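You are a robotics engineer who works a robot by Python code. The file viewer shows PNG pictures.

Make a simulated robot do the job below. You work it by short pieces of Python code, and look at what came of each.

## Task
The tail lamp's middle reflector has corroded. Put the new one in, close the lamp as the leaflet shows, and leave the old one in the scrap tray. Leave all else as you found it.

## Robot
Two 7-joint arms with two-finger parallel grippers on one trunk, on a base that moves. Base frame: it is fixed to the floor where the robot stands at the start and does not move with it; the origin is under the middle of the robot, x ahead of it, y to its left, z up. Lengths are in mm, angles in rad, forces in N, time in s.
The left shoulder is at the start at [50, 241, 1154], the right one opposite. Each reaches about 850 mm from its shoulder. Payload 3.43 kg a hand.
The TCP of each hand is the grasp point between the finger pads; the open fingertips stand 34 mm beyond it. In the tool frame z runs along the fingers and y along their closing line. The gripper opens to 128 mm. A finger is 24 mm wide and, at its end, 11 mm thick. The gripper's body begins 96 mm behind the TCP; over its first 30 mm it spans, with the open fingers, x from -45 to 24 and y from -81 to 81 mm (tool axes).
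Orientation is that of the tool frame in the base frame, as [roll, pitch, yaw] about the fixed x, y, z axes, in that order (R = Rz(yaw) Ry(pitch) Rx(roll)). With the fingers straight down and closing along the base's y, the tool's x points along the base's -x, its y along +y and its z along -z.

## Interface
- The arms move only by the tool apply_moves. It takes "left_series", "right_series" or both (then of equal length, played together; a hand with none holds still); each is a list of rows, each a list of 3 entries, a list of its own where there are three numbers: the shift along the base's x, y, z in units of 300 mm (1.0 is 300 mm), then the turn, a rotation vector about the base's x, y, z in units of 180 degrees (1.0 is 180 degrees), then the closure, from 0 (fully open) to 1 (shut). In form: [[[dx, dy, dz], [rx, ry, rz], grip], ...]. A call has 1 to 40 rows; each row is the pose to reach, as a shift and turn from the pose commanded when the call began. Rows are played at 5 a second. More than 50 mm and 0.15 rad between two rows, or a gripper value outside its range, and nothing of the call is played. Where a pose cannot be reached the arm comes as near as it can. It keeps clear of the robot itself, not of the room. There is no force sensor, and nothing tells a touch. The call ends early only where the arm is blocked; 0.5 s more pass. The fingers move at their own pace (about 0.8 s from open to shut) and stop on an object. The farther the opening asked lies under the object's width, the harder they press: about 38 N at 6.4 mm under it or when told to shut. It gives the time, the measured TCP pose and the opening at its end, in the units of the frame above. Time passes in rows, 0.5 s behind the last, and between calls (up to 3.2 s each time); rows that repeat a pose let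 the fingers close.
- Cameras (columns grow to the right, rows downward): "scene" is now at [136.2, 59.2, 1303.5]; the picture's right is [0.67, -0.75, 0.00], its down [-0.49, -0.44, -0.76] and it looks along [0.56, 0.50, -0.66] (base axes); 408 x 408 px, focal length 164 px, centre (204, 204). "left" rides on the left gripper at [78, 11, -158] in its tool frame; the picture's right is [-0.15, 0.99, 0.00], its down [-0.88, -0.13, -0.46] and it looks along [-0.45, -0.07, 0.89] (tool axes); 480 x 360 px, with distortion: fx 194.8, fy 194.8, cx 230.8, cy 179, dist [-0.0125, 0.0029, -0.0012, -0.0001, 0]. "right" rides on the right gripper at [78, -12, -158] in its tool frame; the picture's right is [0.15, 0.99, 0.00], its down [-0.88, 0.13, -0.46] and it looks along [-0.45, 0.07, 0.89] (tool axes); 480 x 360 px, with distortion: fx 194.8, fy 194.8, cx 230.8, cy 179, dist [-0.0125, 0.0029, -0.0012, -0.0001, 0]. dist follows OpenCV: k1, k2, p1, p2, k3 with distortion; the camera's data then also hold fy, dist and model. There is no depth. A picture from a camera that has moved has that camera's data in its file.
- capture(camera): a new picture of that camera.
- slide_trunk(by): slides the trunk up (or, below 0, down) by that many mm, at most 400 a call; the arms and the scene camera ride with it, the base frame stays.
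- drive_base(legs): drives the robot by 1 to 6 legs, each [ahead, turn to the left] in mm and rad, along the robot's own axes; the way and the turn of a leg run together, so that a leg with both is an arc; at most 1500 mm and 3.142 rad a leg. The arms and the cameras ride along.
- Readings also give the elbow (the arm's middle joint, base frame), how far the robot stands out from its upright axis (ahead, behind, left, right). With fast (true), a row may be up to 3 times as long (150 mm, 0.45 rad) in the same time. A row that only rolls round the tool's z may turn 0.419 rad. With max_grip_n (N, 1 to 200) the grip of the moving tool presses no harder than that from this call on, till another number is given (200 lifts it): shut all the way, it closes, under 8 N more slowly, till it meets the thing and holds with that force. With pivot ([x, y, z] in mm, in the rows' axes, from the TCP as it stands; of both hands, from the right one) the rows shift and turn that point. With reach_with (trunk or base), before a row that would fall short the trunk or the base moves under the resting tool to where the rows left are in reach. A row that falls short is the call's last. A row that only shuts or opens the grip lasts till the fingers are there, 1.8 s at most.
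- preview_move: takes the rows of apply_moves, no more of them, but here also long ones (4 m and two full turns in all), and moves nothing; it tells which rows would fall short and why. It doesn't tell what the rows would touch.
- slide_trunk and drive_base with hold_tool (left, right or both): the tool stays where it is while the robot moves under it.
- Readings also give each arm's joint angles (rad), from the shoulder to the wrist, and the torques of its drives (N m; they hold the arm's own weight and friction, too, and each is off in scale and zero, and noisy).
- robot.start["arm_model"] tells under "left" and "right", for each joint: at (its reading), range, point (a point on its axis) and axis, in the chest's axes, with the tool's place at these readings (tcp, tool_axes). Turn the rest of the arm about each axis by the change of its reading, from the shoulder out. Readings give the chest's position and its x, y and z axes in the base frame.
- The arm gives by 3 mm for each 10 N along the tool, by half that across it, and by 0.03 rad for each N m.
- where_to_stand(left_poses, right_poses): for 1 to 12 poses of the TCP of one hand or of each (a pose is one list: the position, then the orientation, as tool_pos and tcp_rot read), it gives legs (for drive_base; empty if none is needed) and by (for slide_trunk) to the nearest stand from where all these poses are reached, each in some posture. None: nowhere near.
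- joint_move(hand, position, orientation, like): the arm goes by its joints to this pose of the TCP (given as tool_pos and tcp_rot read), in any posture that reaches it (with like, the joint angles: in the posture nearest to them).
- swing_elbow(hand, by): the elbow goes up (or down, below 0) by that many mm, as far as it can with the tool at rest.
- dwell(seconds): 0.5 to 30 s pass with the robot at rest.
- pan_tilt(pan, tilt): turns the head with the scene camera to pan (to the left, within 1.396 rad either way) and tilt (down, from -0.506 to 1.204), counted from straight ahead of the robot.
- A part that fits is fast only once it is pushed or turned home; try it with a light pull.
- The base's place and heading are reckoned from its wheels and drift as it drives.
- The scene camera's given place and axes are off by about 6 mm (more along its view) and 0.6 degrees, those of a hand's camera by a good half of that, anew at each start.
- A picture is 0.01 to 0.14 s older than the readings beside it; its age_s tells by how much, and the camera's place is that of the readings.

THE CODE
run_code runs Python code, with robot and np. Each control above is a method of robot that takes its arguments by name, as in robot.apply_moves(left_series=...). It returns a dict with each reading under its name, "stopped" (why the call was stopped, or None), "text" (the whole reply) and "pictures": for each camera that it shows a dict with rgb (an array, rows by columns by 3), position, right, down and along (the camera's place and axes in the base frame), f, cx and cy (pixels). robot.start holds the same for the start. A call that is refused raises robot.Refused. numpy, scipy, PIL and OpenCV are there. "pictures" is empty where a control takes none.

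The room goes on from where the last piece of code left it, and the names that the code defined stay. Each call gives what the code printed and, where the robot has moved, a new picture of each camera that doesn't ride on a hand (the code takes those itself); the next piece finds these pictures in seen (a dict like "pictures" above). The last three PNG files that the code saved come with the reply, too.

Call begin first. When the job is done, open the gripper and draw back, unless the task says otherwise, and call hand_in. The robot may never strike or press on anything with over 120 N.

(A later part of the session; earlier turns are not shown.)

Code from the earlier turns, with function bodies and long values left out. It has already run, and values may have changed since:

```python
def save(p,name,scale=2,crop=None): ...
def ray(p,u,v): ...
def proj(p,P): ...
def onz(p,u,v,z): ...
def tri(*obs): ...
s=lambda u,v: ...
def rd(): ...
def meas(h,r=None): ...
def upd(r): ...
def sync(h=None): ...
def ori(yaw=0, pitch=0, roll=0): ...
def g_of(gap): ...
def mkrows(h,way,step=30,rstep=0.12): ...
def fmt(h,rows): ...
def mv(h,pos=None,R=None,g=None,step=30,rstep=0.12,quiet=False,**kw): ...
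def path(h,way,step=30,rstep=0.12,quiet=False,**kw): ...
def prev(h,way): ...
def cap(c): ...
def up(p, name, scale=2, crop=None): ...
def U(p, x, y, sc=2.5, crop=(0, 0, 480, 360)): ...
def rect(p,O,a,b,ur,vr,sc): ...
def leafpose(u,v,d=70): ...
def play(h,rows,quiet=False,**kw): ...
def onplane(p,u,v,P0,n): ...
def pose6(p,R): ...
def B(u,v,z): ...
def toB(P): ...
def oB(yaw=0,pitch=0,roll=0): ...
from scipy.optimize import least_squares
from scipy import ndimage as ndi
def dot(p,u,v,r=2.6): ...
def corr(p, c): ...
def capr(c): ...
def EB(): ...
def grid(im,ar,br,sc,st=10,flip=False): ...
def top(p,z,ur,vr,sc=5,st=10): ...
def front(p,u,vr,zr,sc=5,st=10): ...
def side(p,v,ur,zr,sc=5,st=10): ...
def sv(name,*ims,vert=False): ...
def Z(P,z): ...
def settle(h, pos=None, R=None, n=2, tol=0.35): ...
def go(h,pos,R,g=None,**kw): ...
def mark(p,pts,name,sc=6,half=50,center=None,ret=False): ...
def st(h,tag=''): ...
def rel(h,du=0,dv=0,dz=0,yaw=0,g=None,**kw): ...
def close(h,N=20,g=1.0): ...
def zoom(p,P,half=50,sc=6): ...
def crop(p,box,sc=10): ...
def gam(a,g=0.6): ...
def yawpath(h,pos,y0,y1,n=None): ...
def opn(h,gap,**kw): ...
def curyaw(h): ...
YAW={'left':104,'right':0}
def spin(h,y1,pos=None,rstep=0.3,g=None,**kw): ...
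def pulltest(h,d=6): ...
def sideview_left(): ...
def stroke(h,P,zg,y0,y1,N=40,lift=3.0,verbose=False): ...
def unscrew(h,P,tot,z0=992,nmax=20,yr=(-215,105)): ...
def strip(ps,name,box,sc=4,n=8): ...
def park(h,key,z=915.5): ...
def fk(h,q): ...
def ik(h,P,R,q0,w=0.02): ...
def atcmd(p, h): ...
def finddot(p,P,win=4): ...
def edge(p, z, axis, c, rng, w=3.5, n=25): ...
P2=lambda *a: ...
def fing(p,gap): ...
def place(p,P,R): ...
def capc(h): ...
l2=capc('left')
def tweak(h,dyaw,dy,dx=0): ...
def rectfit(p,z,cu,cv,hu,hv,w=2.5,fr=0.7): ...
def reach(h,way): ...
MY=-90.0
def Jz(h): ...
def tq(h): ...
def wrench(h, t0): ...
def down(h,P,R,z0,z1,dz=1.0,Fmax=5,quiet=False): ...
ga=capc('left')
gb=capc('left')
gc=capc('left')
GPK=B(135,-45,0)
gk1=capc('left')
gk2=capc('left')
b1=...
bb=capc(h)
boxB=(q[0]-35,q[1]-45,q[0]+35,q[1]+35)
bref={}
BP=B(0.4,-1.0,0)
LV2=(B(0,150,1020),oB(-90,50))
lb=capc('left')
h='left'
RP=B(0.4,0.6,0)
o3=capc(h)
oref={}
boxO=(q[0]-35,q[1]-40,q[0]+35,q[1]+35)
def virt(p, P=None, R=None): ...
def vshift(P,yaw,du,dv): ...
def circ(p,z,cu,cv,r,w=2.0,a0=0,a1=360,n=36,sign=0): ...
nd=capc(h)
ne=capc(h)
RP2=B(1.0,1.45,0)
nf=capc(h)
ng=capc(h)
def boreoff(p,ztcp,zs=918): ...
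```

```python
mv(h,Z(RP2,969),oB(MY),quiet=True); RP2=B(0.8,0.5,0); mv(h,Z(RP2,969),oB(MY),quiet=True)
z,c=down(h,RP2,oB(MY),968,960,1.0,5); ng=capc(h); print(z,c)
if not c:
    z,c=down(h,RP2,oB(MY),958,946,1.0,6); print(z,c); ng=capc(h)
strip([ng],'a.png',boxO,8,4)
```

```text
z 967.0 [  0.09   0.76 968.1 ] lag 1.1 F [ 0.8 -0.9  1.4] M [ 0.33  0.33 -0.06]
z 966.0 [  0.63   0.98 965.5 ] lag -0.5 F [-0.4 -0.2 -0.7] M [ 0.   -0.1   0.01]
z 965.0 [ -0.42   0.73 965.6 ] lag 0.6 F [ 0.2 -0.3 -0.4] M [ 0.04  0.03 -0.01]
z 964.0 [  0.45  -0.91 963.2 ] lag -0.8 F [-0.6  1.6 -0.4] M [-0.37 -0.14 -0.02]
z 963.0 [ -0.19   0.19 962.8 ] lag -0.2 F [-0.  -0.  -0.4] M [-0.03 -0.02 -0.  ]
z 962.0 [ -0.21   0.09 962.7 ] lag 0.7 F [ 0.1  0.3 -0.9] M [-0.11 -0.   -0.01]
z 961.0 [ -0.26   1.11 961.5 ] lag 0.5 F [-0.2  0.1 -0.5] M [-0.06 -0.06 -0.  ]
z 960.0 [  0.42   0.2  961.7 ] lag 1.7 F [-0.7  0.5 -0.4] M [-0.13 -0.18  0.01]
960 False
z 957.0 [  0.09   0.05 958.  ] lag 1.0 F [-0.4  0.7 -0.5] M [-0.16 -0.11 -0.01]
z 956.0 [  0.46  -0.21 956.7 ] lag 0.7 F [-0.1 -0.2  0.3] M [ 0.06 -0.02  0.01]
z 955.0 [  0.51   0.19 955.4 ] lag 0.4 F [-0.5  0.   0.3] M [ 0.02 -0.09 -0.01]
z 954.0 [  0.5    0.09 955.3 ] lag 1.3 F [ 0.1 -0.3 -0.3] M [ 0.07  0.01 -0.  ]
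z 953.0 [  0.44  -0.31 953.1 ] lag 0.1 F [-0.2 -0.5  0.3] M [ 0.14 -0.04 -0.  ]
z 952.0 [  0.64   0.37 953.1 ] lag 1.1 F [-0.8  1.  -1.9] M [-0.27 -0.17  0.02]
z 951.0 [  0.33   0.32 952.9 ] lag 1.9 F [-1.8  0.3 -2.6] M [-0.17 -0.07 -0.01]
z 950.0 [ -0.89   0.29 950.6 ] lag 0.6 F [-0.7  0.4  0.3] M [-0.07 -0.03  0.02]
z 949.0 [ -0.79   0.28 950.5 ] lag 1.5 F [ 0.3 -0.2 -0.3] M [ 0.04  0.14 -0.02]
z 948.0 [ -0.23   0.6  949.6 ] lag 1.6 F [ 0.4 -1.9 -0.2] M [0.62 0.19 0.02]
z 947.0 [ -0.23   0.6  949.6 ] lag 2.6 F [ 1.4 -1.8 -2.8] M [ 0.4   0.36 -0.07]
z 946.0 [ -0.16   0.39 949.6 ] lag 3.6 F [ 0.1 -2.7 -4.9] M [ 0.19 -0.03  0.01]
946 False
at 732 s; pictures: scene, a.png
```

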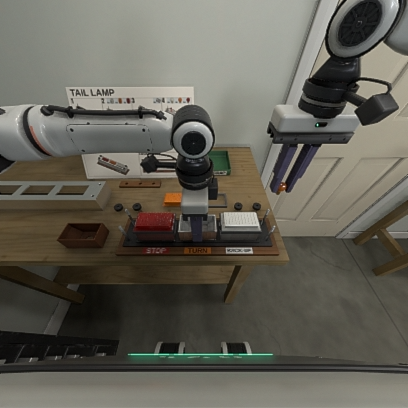

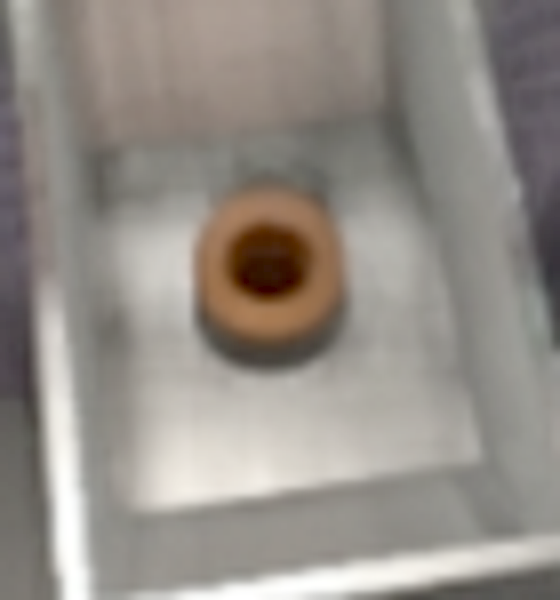

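```python
t0=tq(h); mv(h,Z(RP2,944),oB(MY),quiet=True,step=1); st(h); P2(wrench(h,t0))
mv(h,Z(RP2,948),oB(MY),quiet=True,step=2); opn(h,72); nh=capc(h)
mv(h,Z(RP,1030),oB(MY),quiet=True,step=10); mv(h,Z(RP,1000),oB(MY),quiet=True,step=10); ni=capc(h)
rectfit(o3,945,0.4,0.6,26.5,48,w=1.3); rectfit(ni,945,0.4,0.6,26.8,48.3,w=1.3); P2(circ(o3,918,1.2,1.6,5.5,1.5),circ(ni,918,1.2,1.6,5.5,1.5))
sv('a.png',gam(top(o3,945,(-40,40),(-70,70),8)),top(ni,945,(-40,40),(-70,70),8),vert=True)
mv(h,B(0,0,1030),None,quiet=True); spin(h,0,g=g_of(108)); mv(h,B(0,0,1005),oB(0,35),quiet=True); l3=capc(h)
sv('b.png',gam(front(l2,-26.5,(-90,90),(885,975),7)),gam(front(l3,-26.5,(-90,90),(885,975),7)),vert=True); up(l3,'c.png',2)
```

```text
left at [ -0.16   0.39 949.6 ] lag [-0.96 -0.11  5.6 ] [-0.13  0.07  0.09] gap 53.0 tq [9.21, -0.11, 3.57, -0.71, -0.07, 0.3, -0.05]
[ 1.1   0.35 -4.45  0.07  0.24 -0.04]
u [26.25  0.09  0.26] [-25.94  -0.1    0.05] v [49.4   0.07  0.02] [-46.87   0.12   0.05] 
   centre [0.16 1.26] size [52.19 96.27] yaw 0.01
u [27.95 -0.19  0.04] [-26.32  -0.52   0.04] v [48.59  0.58  0.04] [-48.36   0.18   0.05] 
   centre [0.81 0.12] size [54.27 96.96] yaw 0.36
[1.15 1.91 5.51 0.08] [1.09 1.09 5.56 0.05]
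at 741 s; pictures: scene, a.png, b.png, c.png
```

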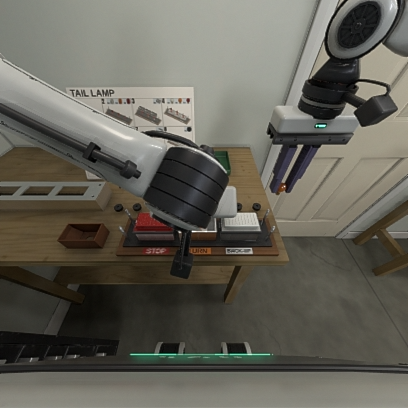

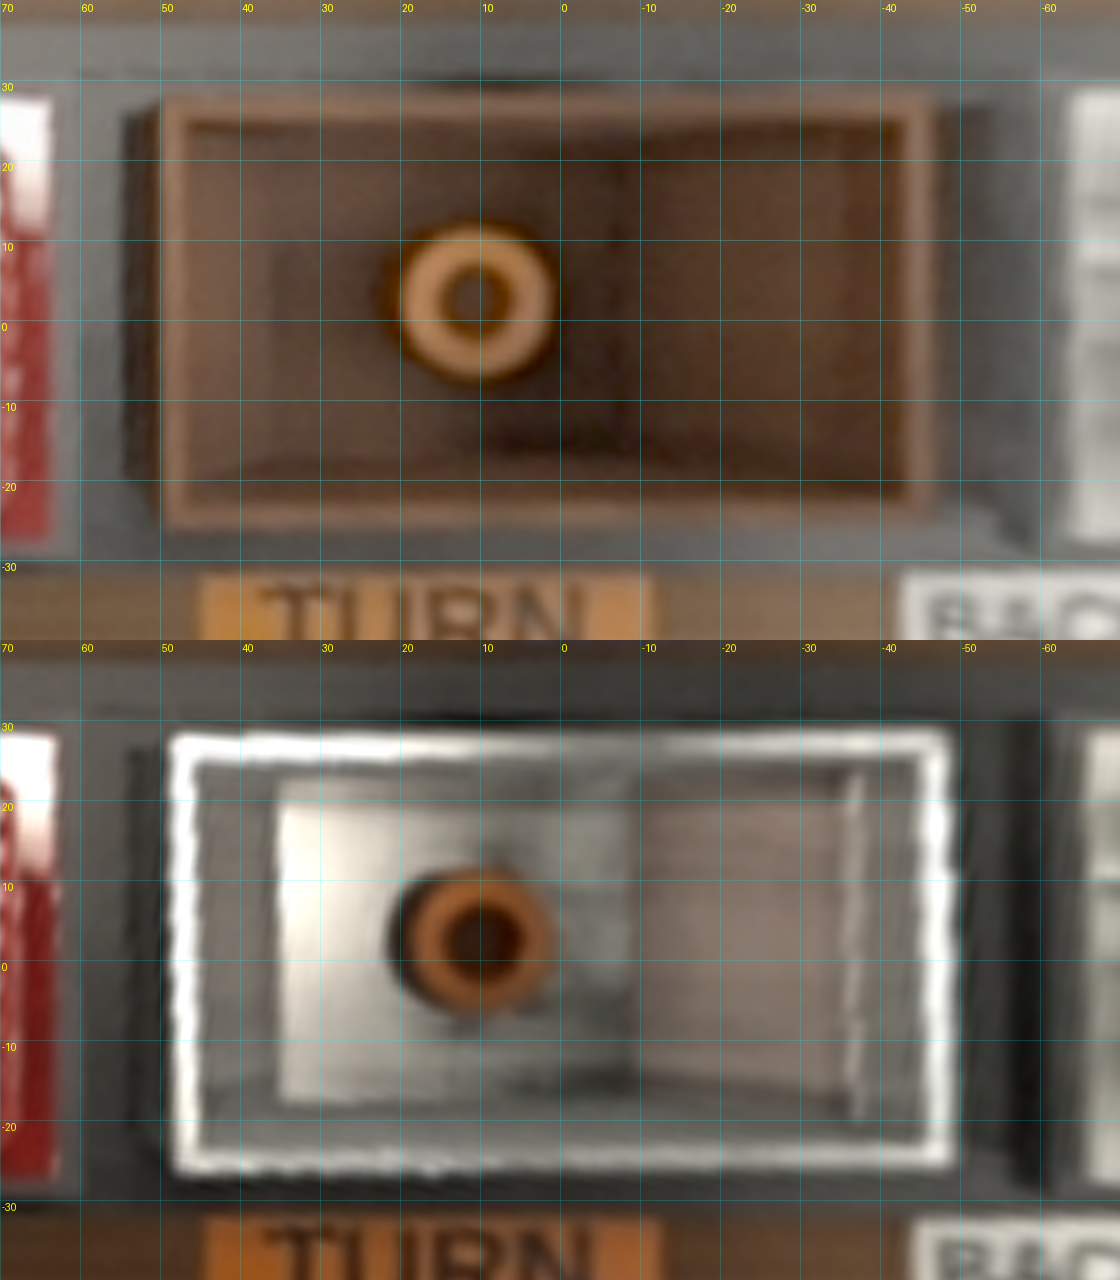

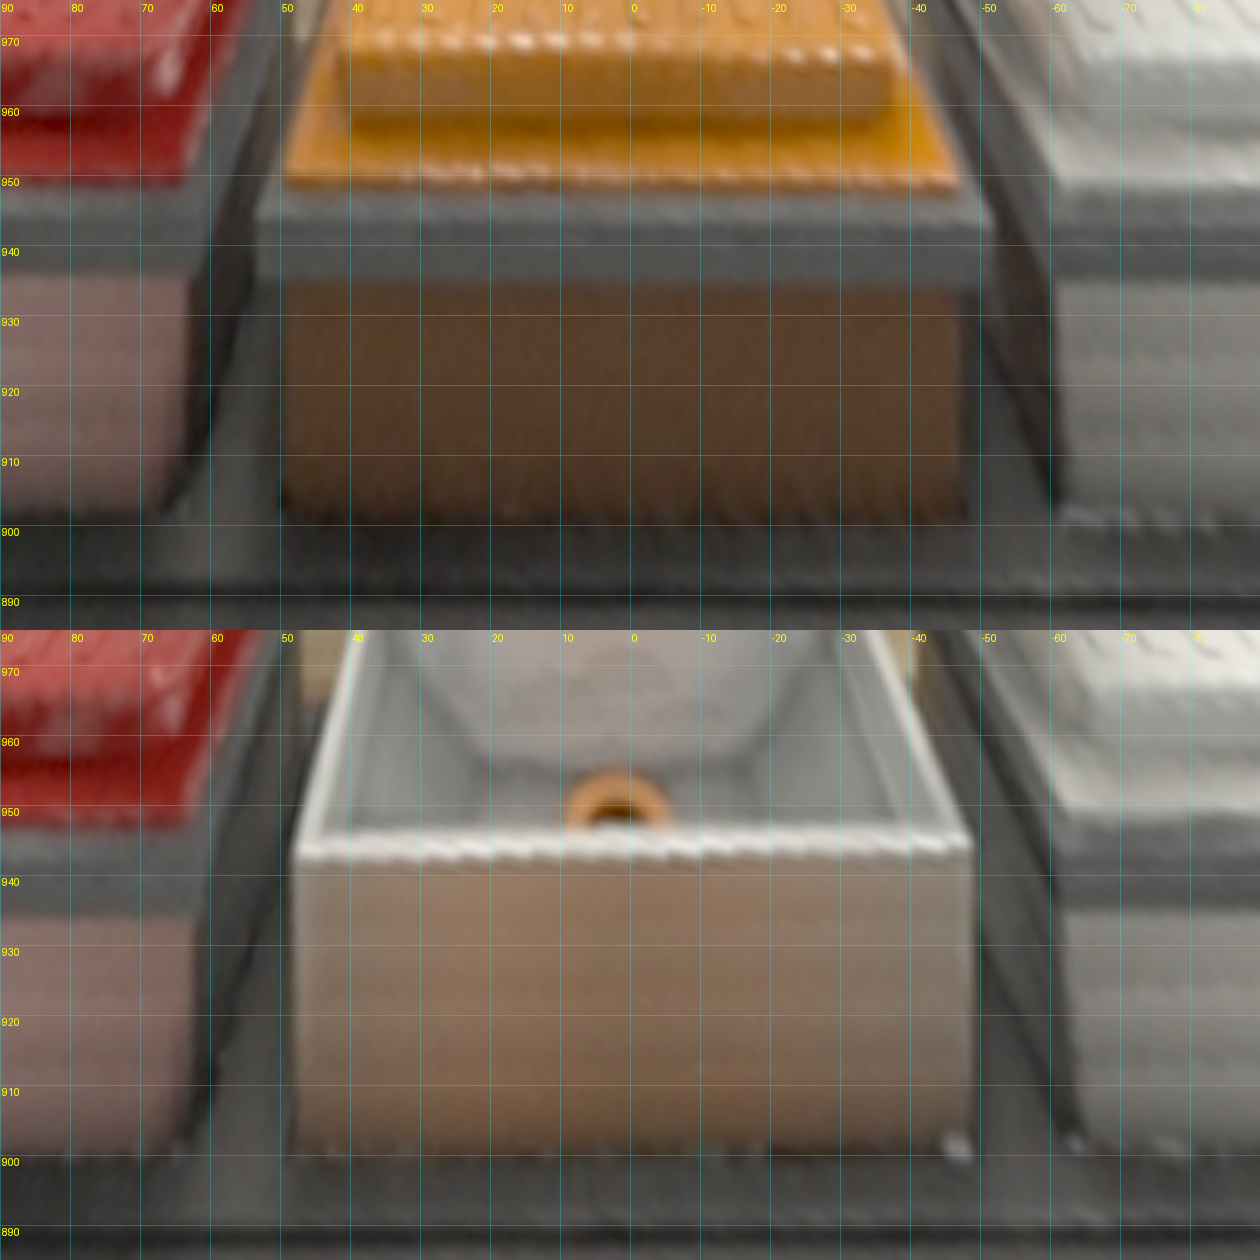

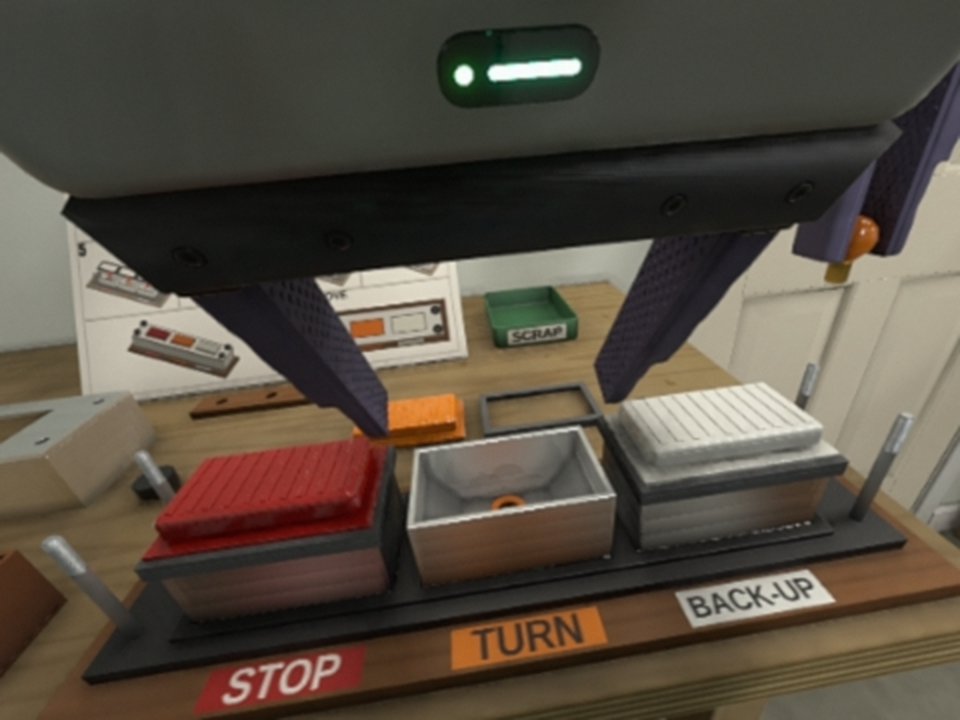

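```python
mv('left',B(0,0,1040),oB(0),quiet=True); mv('left',B(0,230,1050),oB(0),quiet=True); spin('left',-90,g=0)
if reach('left',[LV2]): mv('left',*LV2,quiet=True)
h='right'
mv(h,Z(BP,1060),oB(0),quiet=True,step=20); lb2=capc('left')
mv(h,Z(BP,1000),oB(0),quiet=True,step=8); bq=capc(h)
def globe(p):
    z=p['tp'][2]-25; c=toB(p['tp']); return circ(p,z,c[0]+1,c[1],12.2,2.0)-np.r_[c[:2],0,0]
for n,p in (('seated',bb),('964',bref[964]),('1000',bref[1000]),('now',bq)): P2(n,'globe',globe(p))
for n,p in (('1000',bref[1000]),('now',bq)): P2(n,'bore',circ(p,919,0.4,-1,5.5,1.6),'ring',circ(p,919,0.4,-1,10,1.4,a0=40,a1=320))
sv('a.png',*[gam(top(p,919,(-25,45),(-25,25),12,5)) for p in (bref[1000],bq)])
sv('b.png',gam(side(lb,0,(-25,25),(1000,1040),12)),gam(side(lb2,0,(-25,25),(1000,1040),12)))
```

```text
seated globe [ 0.55  0.4  11.96  0.54]
964 globe [ 0.44  0.66 12.25  0.33]
1000 globe [ 0.31  0.71 12.32  0.44]
now globe [ 0.35  0.39 11.85  0.42]
1000 bore [-0.01 -1.08  5.52  0.07] ring [-0.05 -1.08  9.99  0.07]
now bore [-0.6  -0.87  5.49  0.06] ring [-0.55 -0.87  9.8   0.09]
at 753 s; pictures: scene, a.png, b.png
```

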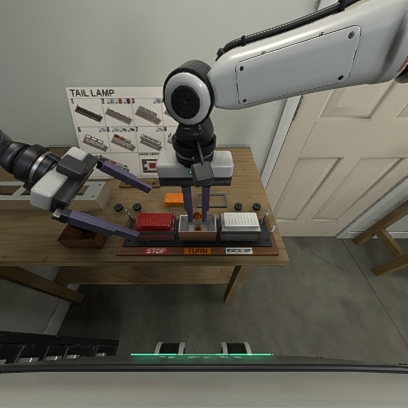

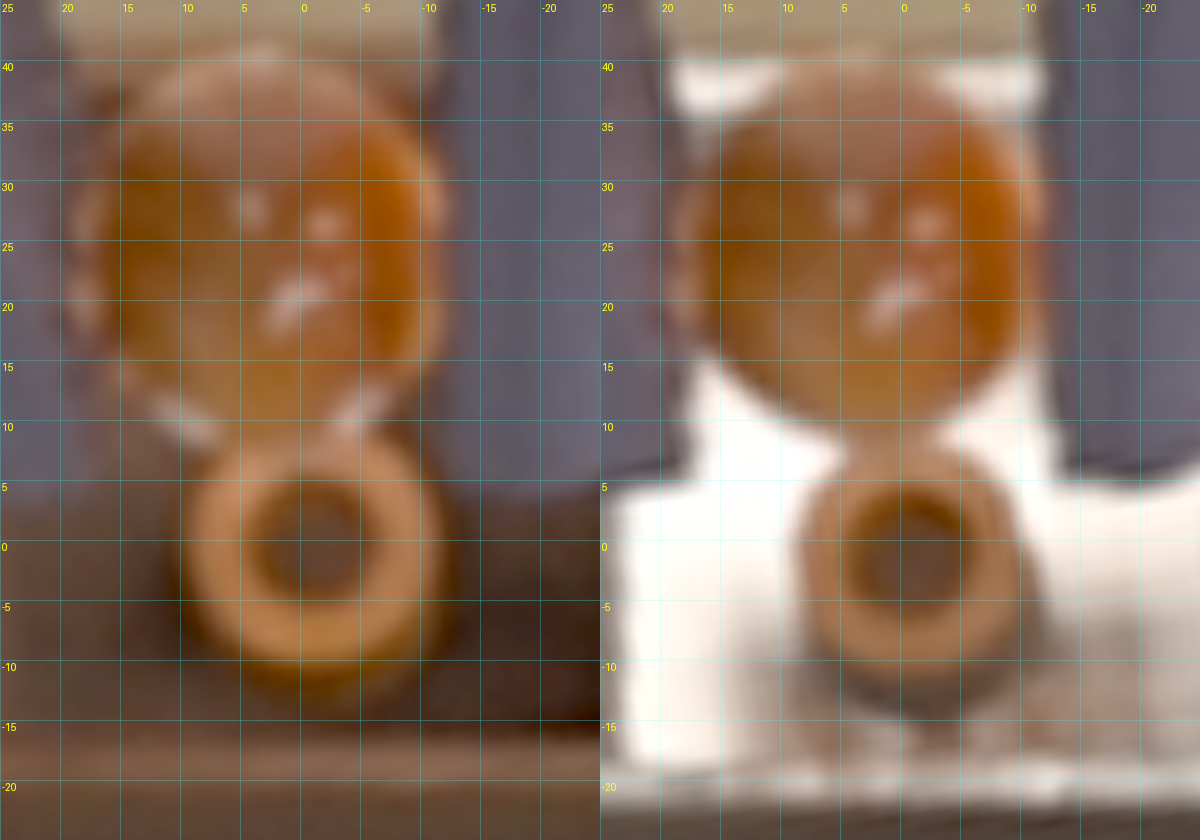

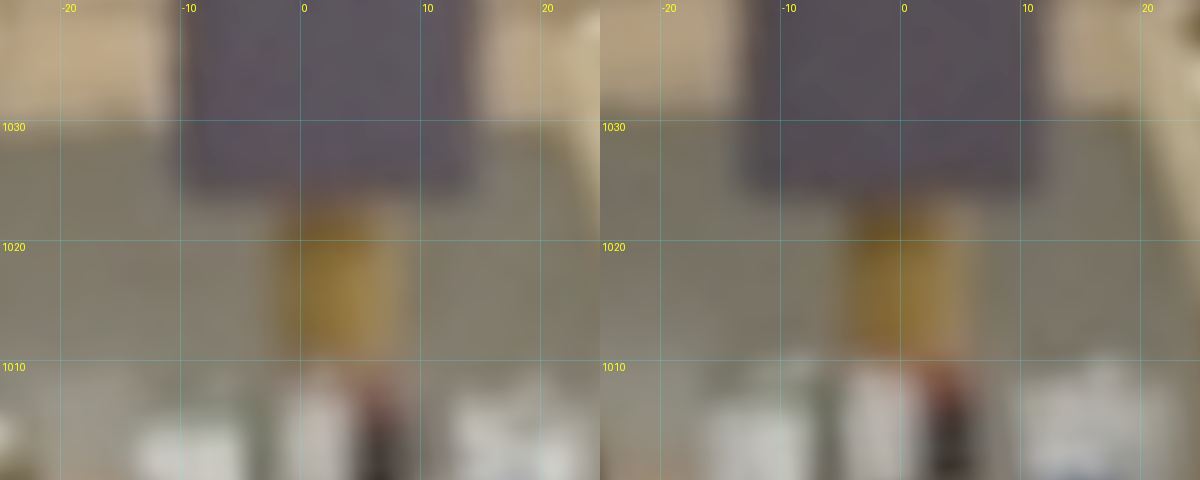

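```python
def ringoff(p,z=919):
    c=toB(p['tp']); im=p['rgb'].astype(np.float32); pts=[]; rs=np.arange(7.8,12.3,0.1)
    for a in np.radians(np.arange(105,256,6)):
        q=proj(p,np.array([B(c[0]+x*np.cos(a),c[1]+x*np.sin(a),z) for x in rs]))
        acc=np.stack([ndi.map_coordinates(im[...,k],[q[:,1],q[:,0]],order=1) for k in range(3)],1)
        d=ndi.gaussian_filter1d(acc[:,0]-acc[:,2],4,order=1,mode='nearest'); g=np.clip(-d,0,None)+1e-9
        i=g.argmax(); ww=np.clip(g-0.6*g[i],0,None); x=(ww*rs).sum()/ww.sum(); pts.append((x*np.cos(a),x*np.sin(a)))
    pts=np.array(pts); s_=least_squares(lambda k:np.hypot(*(pts-k).T)-10,[0,0],loss='soft_l1',f_scale=0.2); return np.r_[s_.x,np.median(abs(s_.fun))]
mv(h,Z(BP,985),oB(0),quiet=True,step=5); b985=capc(h); mv(h,Z(BP,975),oB(0),quiet=True,step=3); b975=capc(h)
P2('985 ref/now',circ(bref[985],919,0.4,-1,5.5,1.6,a0=70,a1=290),circ(b985,919,0.4,-1,5.5,1.6,a0=70,a1=290))
sv('a.png',np.hstack([gam(top(p,919,(-20,20),(-20,20),10,5)) for p in (bref[964],bref[967],bref[970],bref[975])]),np.hstack([gam(top(p,919,(-20,20),(-20,20),10,5)) for p in (bb,bref[985],b985,b975)]),vert=True)
```

```text
985 ref/now [-0.22 -0.67  5.28  0.1 ] [-0.79 -0.8   5.27  0.08]
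at 755 s; pictures: scene, a.png
```

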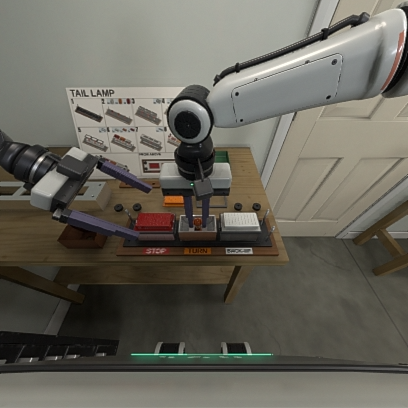

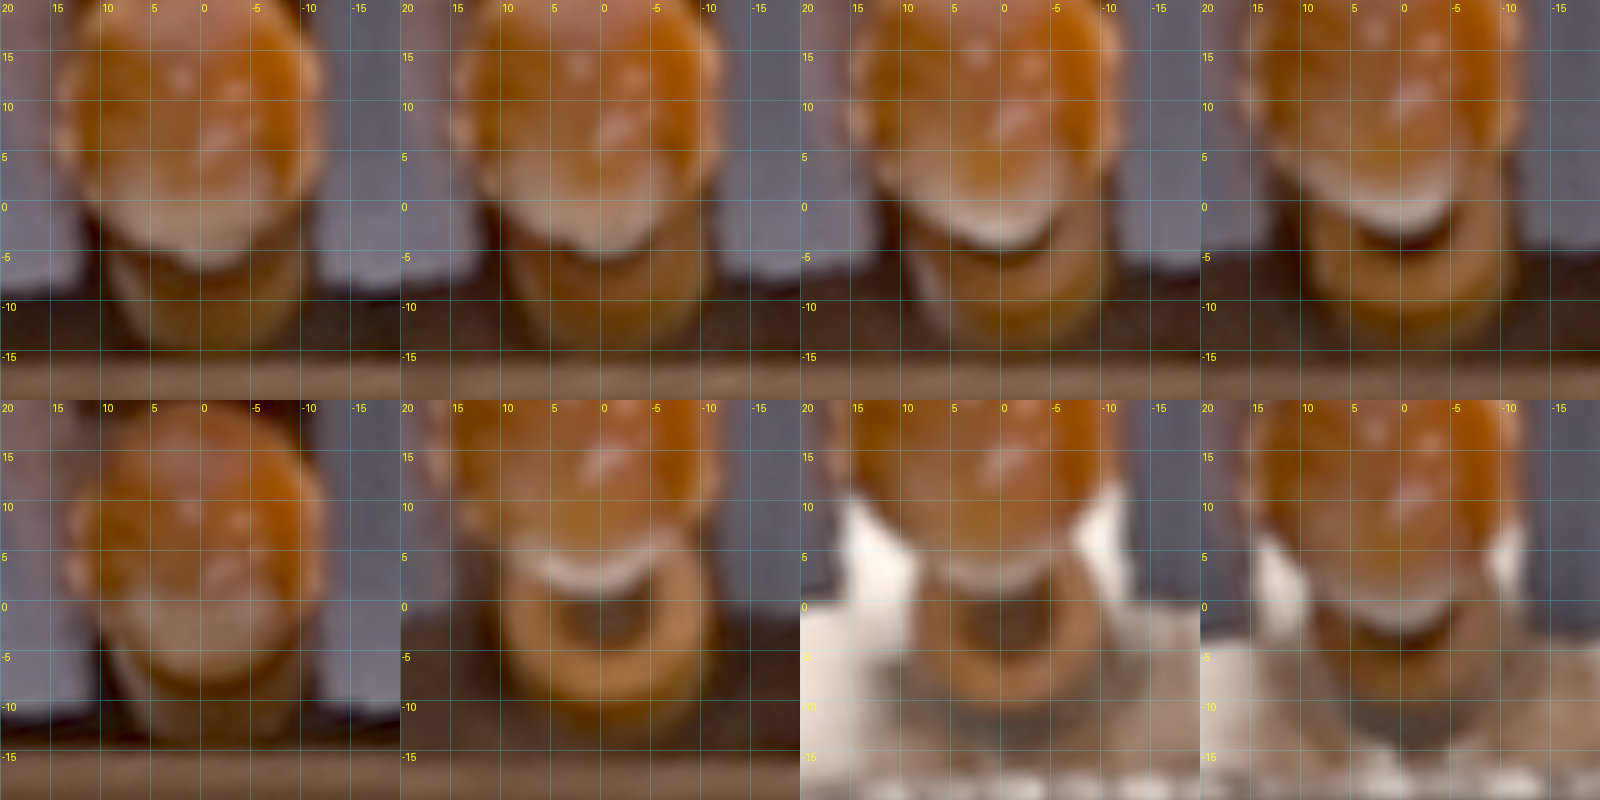

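```python
BP2=B(0.0,-1.0,0)
z,c=down(h,BP2,oB(0),973,955,1.0,7); print(z,c); bs=capc(h); P2(globe(bs))
strip([bb,bs],'a.png',boxB,8)
```

```text
z 972.0 [  0.25  -1.59 971.1 ] lag -0.9 F [-0.3 -0.1  0.9] M [-0.   -0.13  0.03]
z 971.0 [  0.41  -1.21 970.5 ] lag -0.5 F [-0.2  0.7  0.2] M [-0.19 -0.01  0.05]
z 970.0 [  0.94  -0.38 968.8 ] lag -1.2 F [-0.1  0.2 -0. ] M [-0.08 -0.11  0.05]
z 969.0 [  1.13  -1.82 967.3 ] lag -1.7 F [0.  0.3 1. ] M [-0.06 -0.04 -0.01]
z 968.0 [  1.67  -0.89 968.8 ] lag 0.8 F [0.6 0.6 1.9] M [-0.24  0.34  0.12]
z 967.0 [  1.71  -1.3  966.3 ] lag -0.7 F [1.7 2.2 0.3] M [-0.56  0.51  0.08]
z 966.0 [  1.86  -0.31 965.3 ] lag -0.7 F [0.6 0.4 0.8] M [-0.17  0.2   0.09]
z 965.0 [  0.45  -1.62 964.1 ] lag -0.9 F [-1.2  0.4  0.4] M [-0.11 -0.28  0.08]
z 964.0 [  0.35  -1.61 964.1 ] lag 0.1 F [-1.1 -1.3  1.9] M [ 0.24 -0.16 -0.  ]
z 963.0 [  0.42  -1.82 962.6 ] lag -0.4 F [-0.7  0.  -0.3] M [ 0.03 -0.25  0.01]
z 962.0 [  0.4   -3.33 960.8 ] lag -1.2 F [-0.8  0.8  1.5] M [-0.17 -0.15  0.02]
z 961.0 [  0.81  -0.56 960.4 ] lag -0.6 F [-1.4 -0.5  1.3] M [ 0.13 -0.32  0.01]
z 960.0 [  0.71  -0.55 960.3 ] lag 0.3 F [-0.1 -1.1  2.1] M [0.14 0.08 0.06]
z 959.0 [  0.17  -1.48 958.2 ] lag -0.8 F [-0.7  0.1 -0. ] M [-0.09 -0.29  0.03]
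z 958.0 [  0.95  -0.99 958.4 ] lag 0.4 F [-0.5 -0.6 -0.1] M [ 0.1  -0.15  0.05]
z 957.0 [  1.68  -0.79 957.2 ] lag 0.2 F [-0.1  1.1  1.5] M [-0.29  0.02  0.12]
z 956.0 [ -0.64  -1.46 954.1 ] lag -1.9 F [0.7 1.  0.5] M [-0.23  0.12  0.01]
z 955.0 [ -0.64  -1.46 953.9 ] lag -1.1 F [-0.   0.3 -2.5] M [ 0.03 -0.19  0.02]
955 False
[-0.09  0.2  12.03  0.4 ]
at 764 s; pictures: scene, a.png
```

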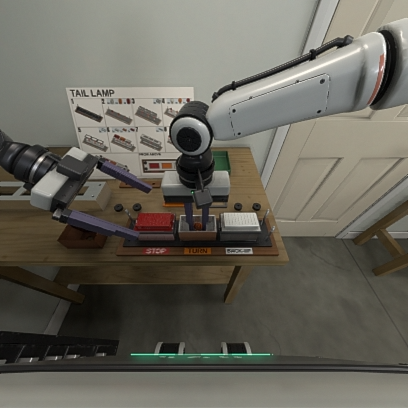

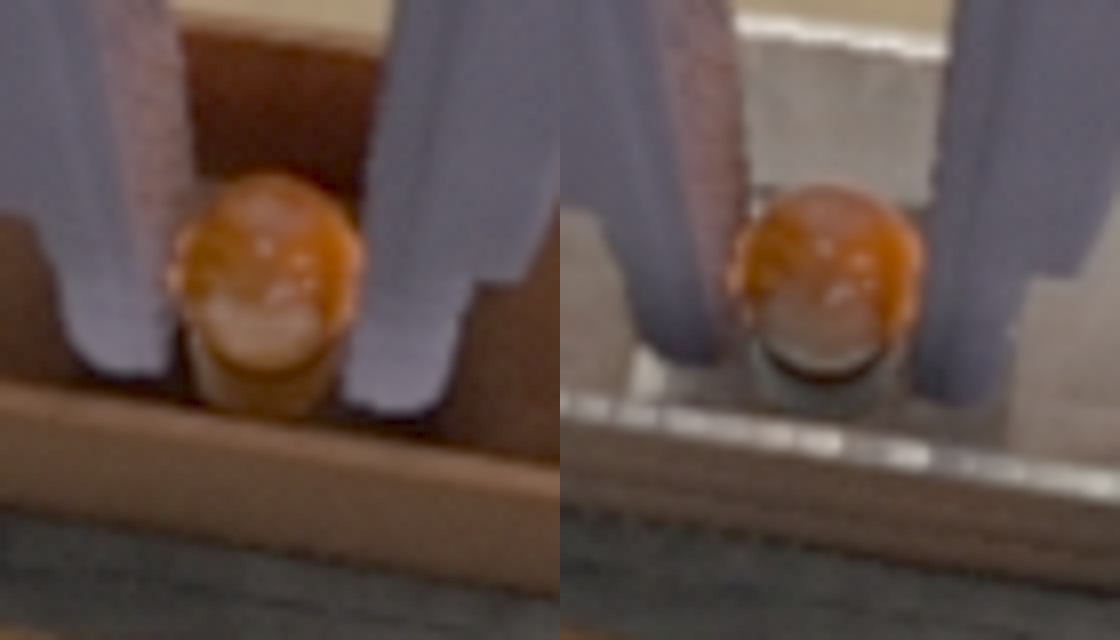

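```python
tb=tq(h)-Jz(h).T@np.array([0,0,-2.5,0,0,0])
for z in (954,953,952):
    mv(h,Z(BP2,z),oB(0),quiet=True); P2(z,toB(meas(h)[0]),wrench(h,tb)[:3])
bs2=capc(h)
for z in (954,955.5,956.5,957.2):
    mv(h,Z(BP2,z),oB(0),quiet=True); P2(z,toB(meas(h)[0]),wrench(h,tb)[:3])
bs3=capc(h)
strip([bb,bs2,bs3],'a.png',boxB,7)
```

```text
954 [ -1.1   -1.19 954.3 ] [-2.46 -3.14 -3.06]
953 [ -1.12  -1.29 954.3 ] [-0.72 -1.82 -6.46]
952 [ -1.1   -1.19 954.3 ] [ 0.31  0.8  -9.16]
954 [ -1.1   -1.19 954.3 ] [-0.01 -2.1  -3.81]
955.5 [ -1.09  -1.09 954.3 ] [ 0.18 -1.33  1.09]
956.5 [ -1.1   -1.19 954.3 ] [-2.17 -2.04  3.62]
957.2 [ -0.99  -1.11 954.3 ] [ 0.59 -1.24  4.78]
at 767 s; pictures: scene, a.png
```

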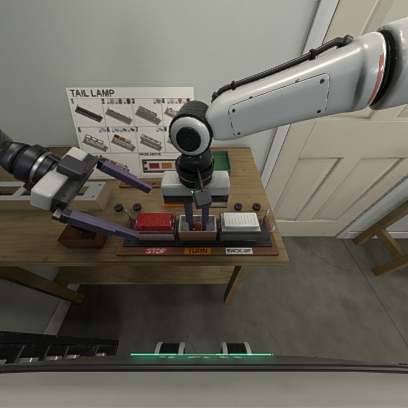

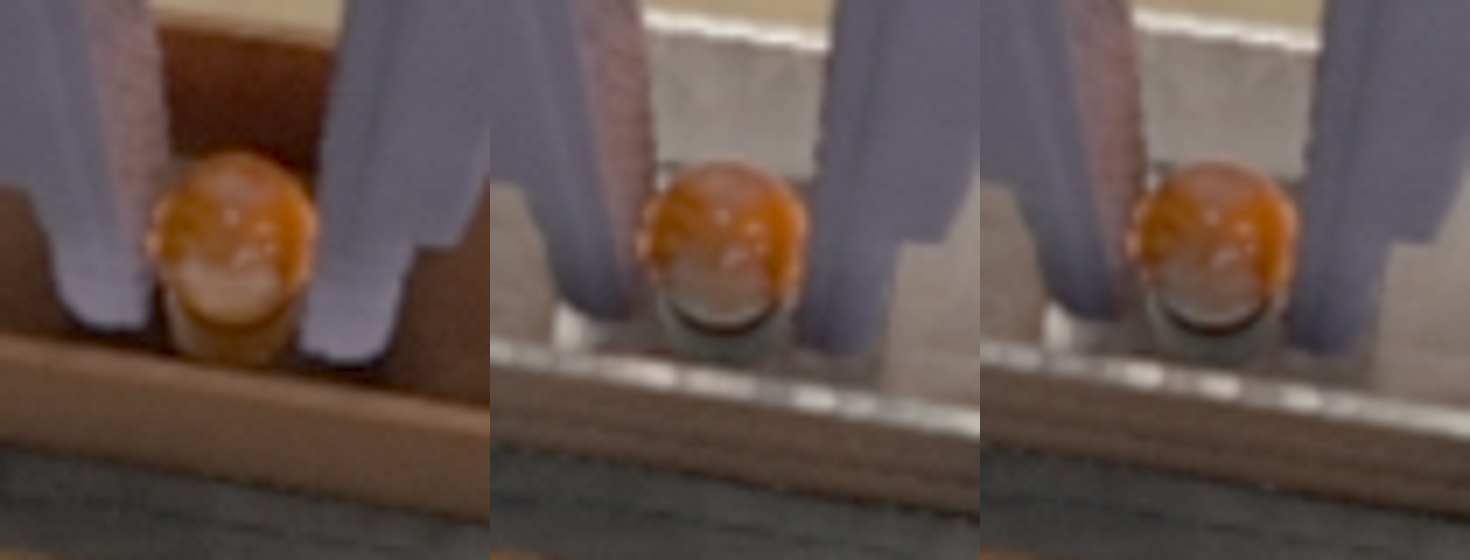

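```python
mv(h,Z(BP2,953.5),oB(0),quiet=True); mv(h,Z(BP2,955),oB(0),quiet=True); opn(h,33)
mv(h,Z(BP2,1000),oB(0),quiet=True,step=6); bt=capc(h); sv('a.png',gam(top(b1,928,(-35,45),(-60,60),6)),top(bt,928,(-35,45),(-60,60),6))
mv(h,Z(BP2,1050),oB(0),quiet=True); mv(h,B(0,-270,1070),oB(0),0,quiet=True); spin(h,80)
mv(h,B(-20,-260,1040),oB(80,45),quiet=True)
h='left'
mv(h,B(0,150,1060),oB(-90),g_of(76),quiet=True); YAW[h]=MY
mv(h,Z(GPK,1030),oB(MY),quiet=True); mv(h,Z(GPK,960),oB(MY),quiet=True,step=15); gp=capc(h)
rectfit(gp,887.3,135,-44.5,24,45,w=2.5); rectfit(gk2,887.3,135,-44.5,24,45,w=2.5)
sv('b.png',top(gp,887.3,(80,190),(-130,40),6))
```

```text
u [157.88   0.25   0.11] [109.18  -0.04   0.03] v [1.59 0.08 0.05] [-89.24   0.01   0.04] 
   centre [133.53 -43.82] size [48.69 90.84] yaw -0.10
u [159.61   0.21   0.14] [110.56  -0.04   0.07] v [1.74 0.42 0.04] [-89.19   0.25   0.06] 
   centre [135.09 -43.73] size [49.06 90.94] yaw -0.08
at 783 s; pictures: scene, a.png, b.png
```

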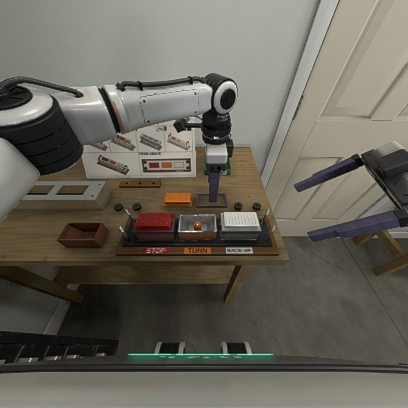

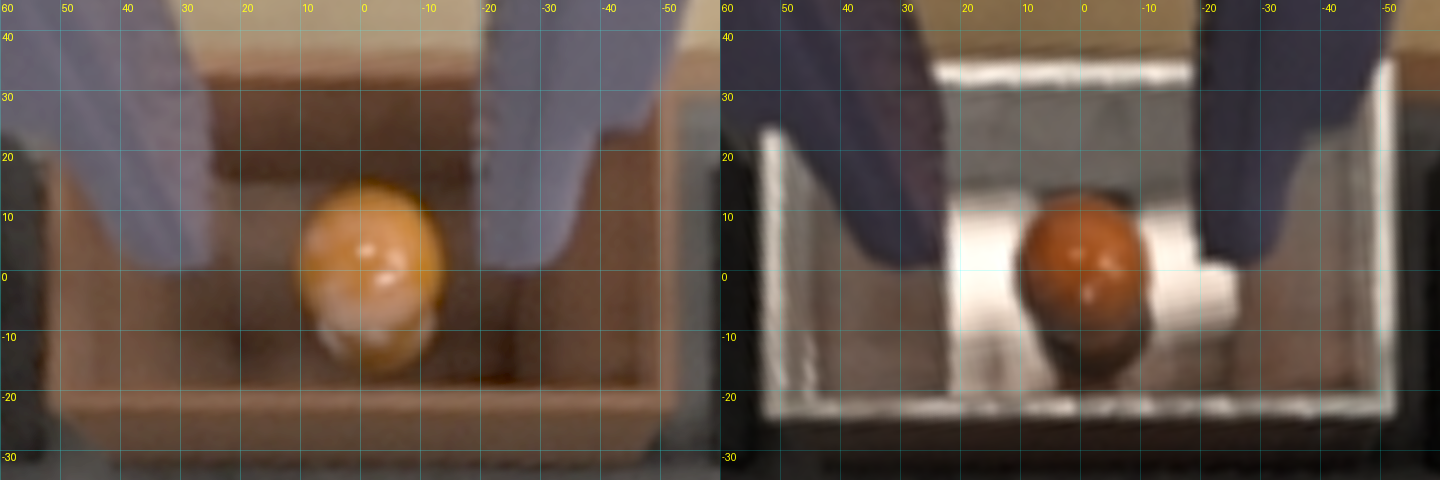

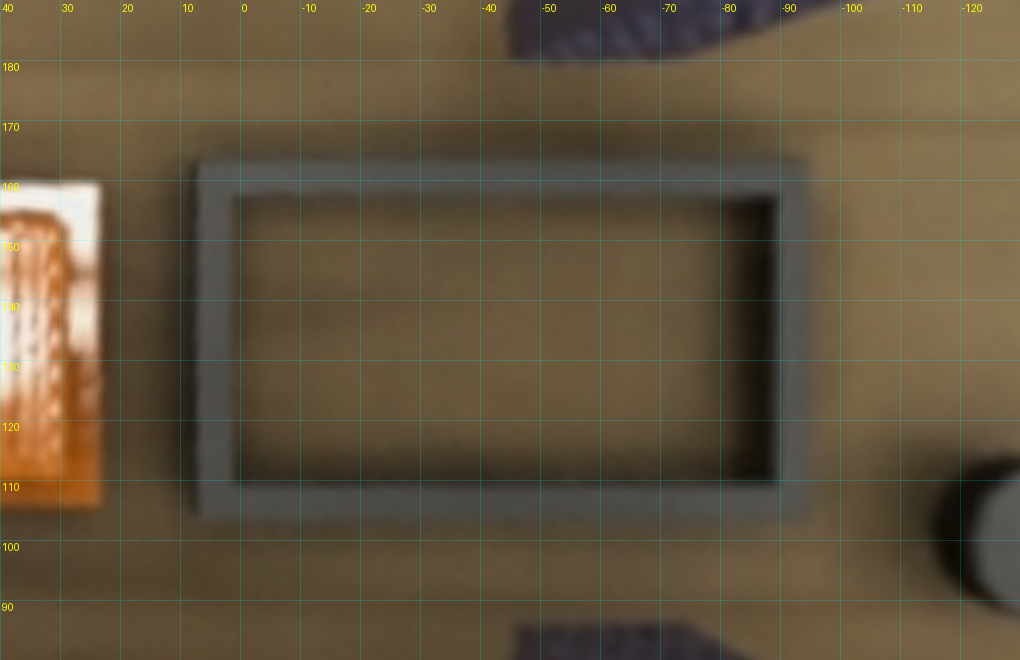

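```python
mv(h,Z(GPK,925),oB(MY),quiet=True,step=8); p=capc(h); cu,cv,cy=rectfit(p,887.3,134.5,-44,24,45,w=2.5)
GP2=B(cu,cv-0.9,0); mv(h,Z(GP2,914.8),oB(MY),quiet=True,step=3); close(h,12); st(h)
mv(h,Z(GP2,925),oB(MY),quiet=True,step=3); mv(h,Z(GP2,1020),oB(MY),quiet=True,step=15); gq=capc(h)
print('in hand'); rectfit(virt(gq,B(0,0,975)),947.5,0.1,0.9,24,45,w=2); print('in hand before'); rectfit(virt(gc,B(0,0,975)),947.5,0.1,0.9,24,45,w=2)
mv(h,B(0.8,0,1020),oB(MY),quiet=True,step=20); mv(h,B(0.8,0,990),oB(MY),quiet=True,step=6); gr=capc(h)
sv('a.png',top(gr,944,(-45,45),(-70,70),9))
```

```text
u [158.5    0.22   0.13] [109.32   0.21   0.07] v [0.9  0.04 0.06] [-90.2    0.43   0.07] 
   centre [133.91 -44.65] size [49.18 91.1 ] yaw -0.22
 left at [134.6 -46.7 914.8] lag [ 0.69 -1.15  0.  ] [ 0.03  0.21 -0.14] gap 59.4 tq [15.49, 0.25, 4.79, -0.96, 0.1, -0.05, -0.03]
in hand
u [24.29 -0.61  0.07] [-23.51   0.02   0.11] v [46.98 -0.05  0.04] [-42.67   0.36   0.08] 
   centre [0.39 2.16] size [47.81 89.66] yaw 0.30
in hand before
u [24.32  0.34  0.06] [-24.07  -0.09   0.04] v [46.55  0.32  0.01] [-44.41   1.19   0.07] 
   centre [0.12 1.07] size [48.39 90.96] yaw -0.12
at 794 s; pictures: scene, a.png
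```

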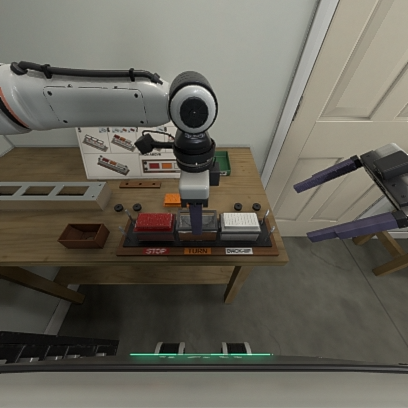

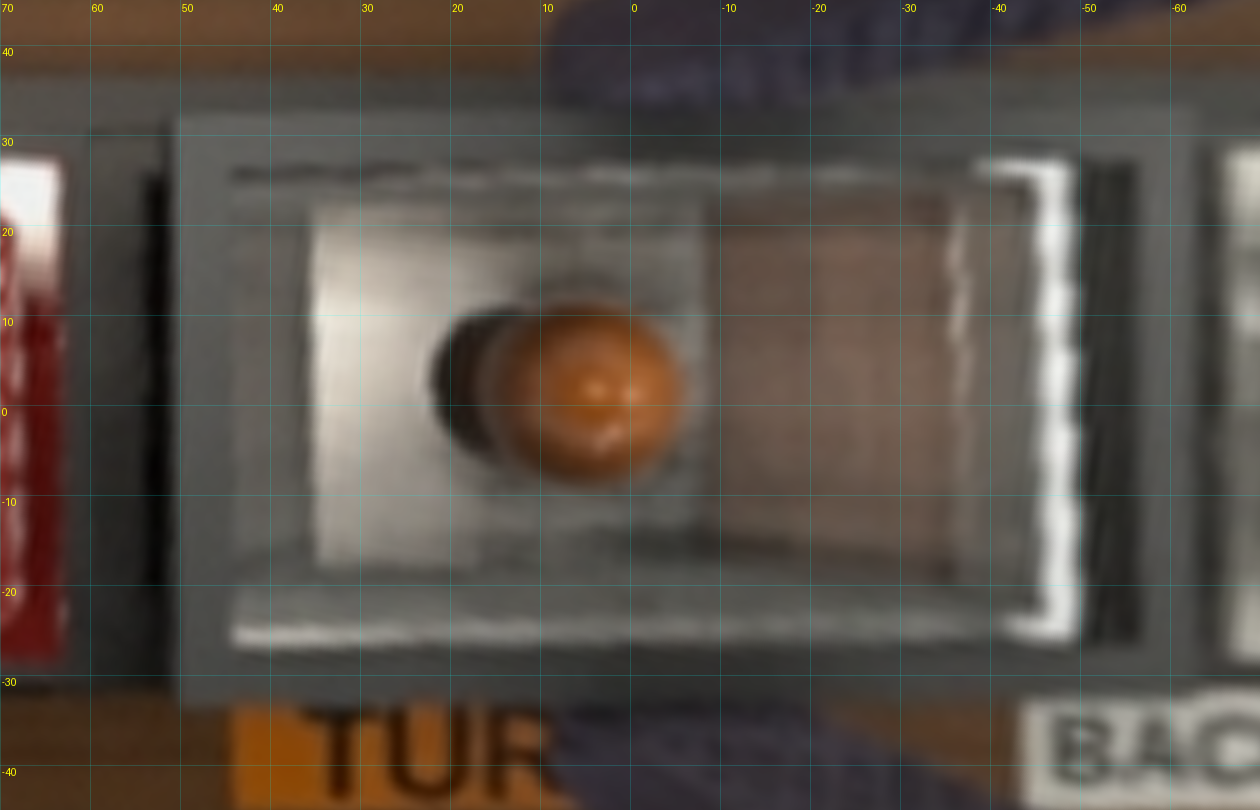

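```python
def gask(p):
    v=virt(p,B(0,0,975)); a=edge(v,947.5,'v',46.5,(-15,15),2.5); b=edge(v,947.5,'v',-49.8,(-15,15),2.5); return np.array([a[0],b[0],(a[0]+b[0])/2+3,a[0]-b[0]])
for n,p in (('seated',gb),('lifted',gc),('gk1',gk1),('gq',gq),('now',gr)): P2(n,gask(p))
P2('rim far edge outer/inner now',edge(gr,944,'v',-48.8,(-15,15),1.2),edge(gr,944,'v',-45.2,(-15,15),1.2))
P2('rim far edge outer/inner ni',edge(ni,944,'v',-48.3,(-15,15),1.2),edge(ni,944,'v',-44.5,(-15,15),1.2),edge(ni,944,'v',48.6,(-15,15),1.2),edge(ni,944,'v',45.2,(-15,15),1.2))
P2('white lens edge',edge(gr,951,'v',-61.5,(-15,15),2),edge(ni,951,'v',-61.5,(-15,15),2),edge(ga,951,'v',-61.5,(-15,15),2))
P2('red lens edge',edge(gr,951,'v',63.5,(-15,15),2),edge(ni,951,'v',63.5,(-15,15),2),edge(ga,951,'v',63.5,(-15,15),2),edge(gb,951,'v',63.5,(-15,15),2))
P2('red lens sides now',edge(gr,951,'u',27.5,(66,100),2),edge(gr,951,'u',-27,(66,100),2))
P2('red lens sides gb',edge(gb,951,'u',27.5,(66,100),2),edge(gb,951,'u',-27,(66,100),2))
P2('red lens sides ni',edge(ni,951,'u',27.5,(66,100),2),edge(ni,951,'u',-27,(66,100),2))
```

```text
seated [ 46.57 -50.85   0.86  97.43]
lifted [ 46.56 -50.67   0.95  97.23]
gk1 [ 46.72 -50.74   0.99  97.45]
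gq [ 47.18 -49.96   1.61  97.15]
now [ 47.11 -49.7    1.7   96.81]
rim far edge outer/inner now [-49.02   0.76   0.08] [-45.48   0.18   0.04]
rim far edge outer/inner ni [-48.91   0.22   0.06] [-45.11   0.22   0.05] [48.44  0.71  0.02] [45.3   0.29  0.02]
white lens edge [-61.39  -0.52   0.13] [-61.7   -0.21   0.11] [-60.9   -0.2    0.11]
red lens edge [63.93  0.46  0.07] [63.8   0.28  0.05] [64.17 -0.7   0.05] [64.34 -0.24  0.07]
red lens sides now [26.49 -0.53  0.05] [-27.05   0.23   0.05]
red lens sides gb [26.91 -0.51  0.03] [-26.8    0.48   0.07]
red lens sides ni [27.77 -0.19  0.05] [-28.27  -0.06   0.04]
at 794 s; pictures: none, as the robot has not moved
```

```python
GP3=B(0.55,-1.9,0); GY=-89.8
z,c=down(h,GP3,oB(GY),984,971,1.0,5); print(z,c); gs=capc(h); P2(gask(gs))
sv('a.png',gam(top(gs,947.5,(-45,45),(-70,70),7)),gam(top(gb,947.5,(-45,45),(-70,70),7)),vert=True)
```

```text
z 983.0 [  0.48  -0.72 984.2 ] lag 1.2 F [-0.5 -0.3 -0.3] M [ 0.08 -0.14 -0.  ]
z 982.0 [  1.37  -1.55 980.6 ] lag -1.4 F [-0.8 -0.1 -0.3] M [ 0.03 -0.21 -0.  ]
z 981.0 [  0.11  -1.17 981.9 ] lag 0.9 F [-0.8 -0.2 -0.3] M [ 0.06 -0.21  0.02]
z 980.0 [ -0.24  -3.54 980.7 ] lag 0.7 F [ 0.8 -2.   0.3] M [0.44 0.2  0.01]
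z 979.0 [  0.23  -2.4  980.4 ] lag 1.4 F [-0.9  0.7 -0.6] M [-0.23 -0.26  0.03]
z 978.0 [  1.32  -2.56 979.  ] lag 1.0 F [-0.9  1.1 -0.2] M [-0.28 -0.22  0.02]
z 977.0 [  0.03  -3.08 977.8 ] lag 0.8 F [-0.8  0.7 -0.2] M [-0.16 -0.22  0.01]
z 976.0 [  0.16  -2.19 976.1 ] lag 0.1 F [-1.1  0.4 -0.5] M [-0.1  -0.3   0.02]
z 975.0 [  1.15  -3.04 974.9 ] lag -0.1 F [-0.8 -0.5 -0.4] M [ 0.12 -0.21  0.02]
z 974.0 [  1.14  -3.14 974.7 ] lag 0.7 F [ 0.3 -1.  -2.6] M [ 0.13  0.02 -0.03]
z 973.0 [  1.15  -3.04 974.6 ] lag 1.6 F [-1.3  2.4 -5.1] M [-0.33 -0.4  -0.09]
973.0 True
[ 47.03 -50.58   1.23  97.61]
at 801 s; pictures: scene, a.png
```

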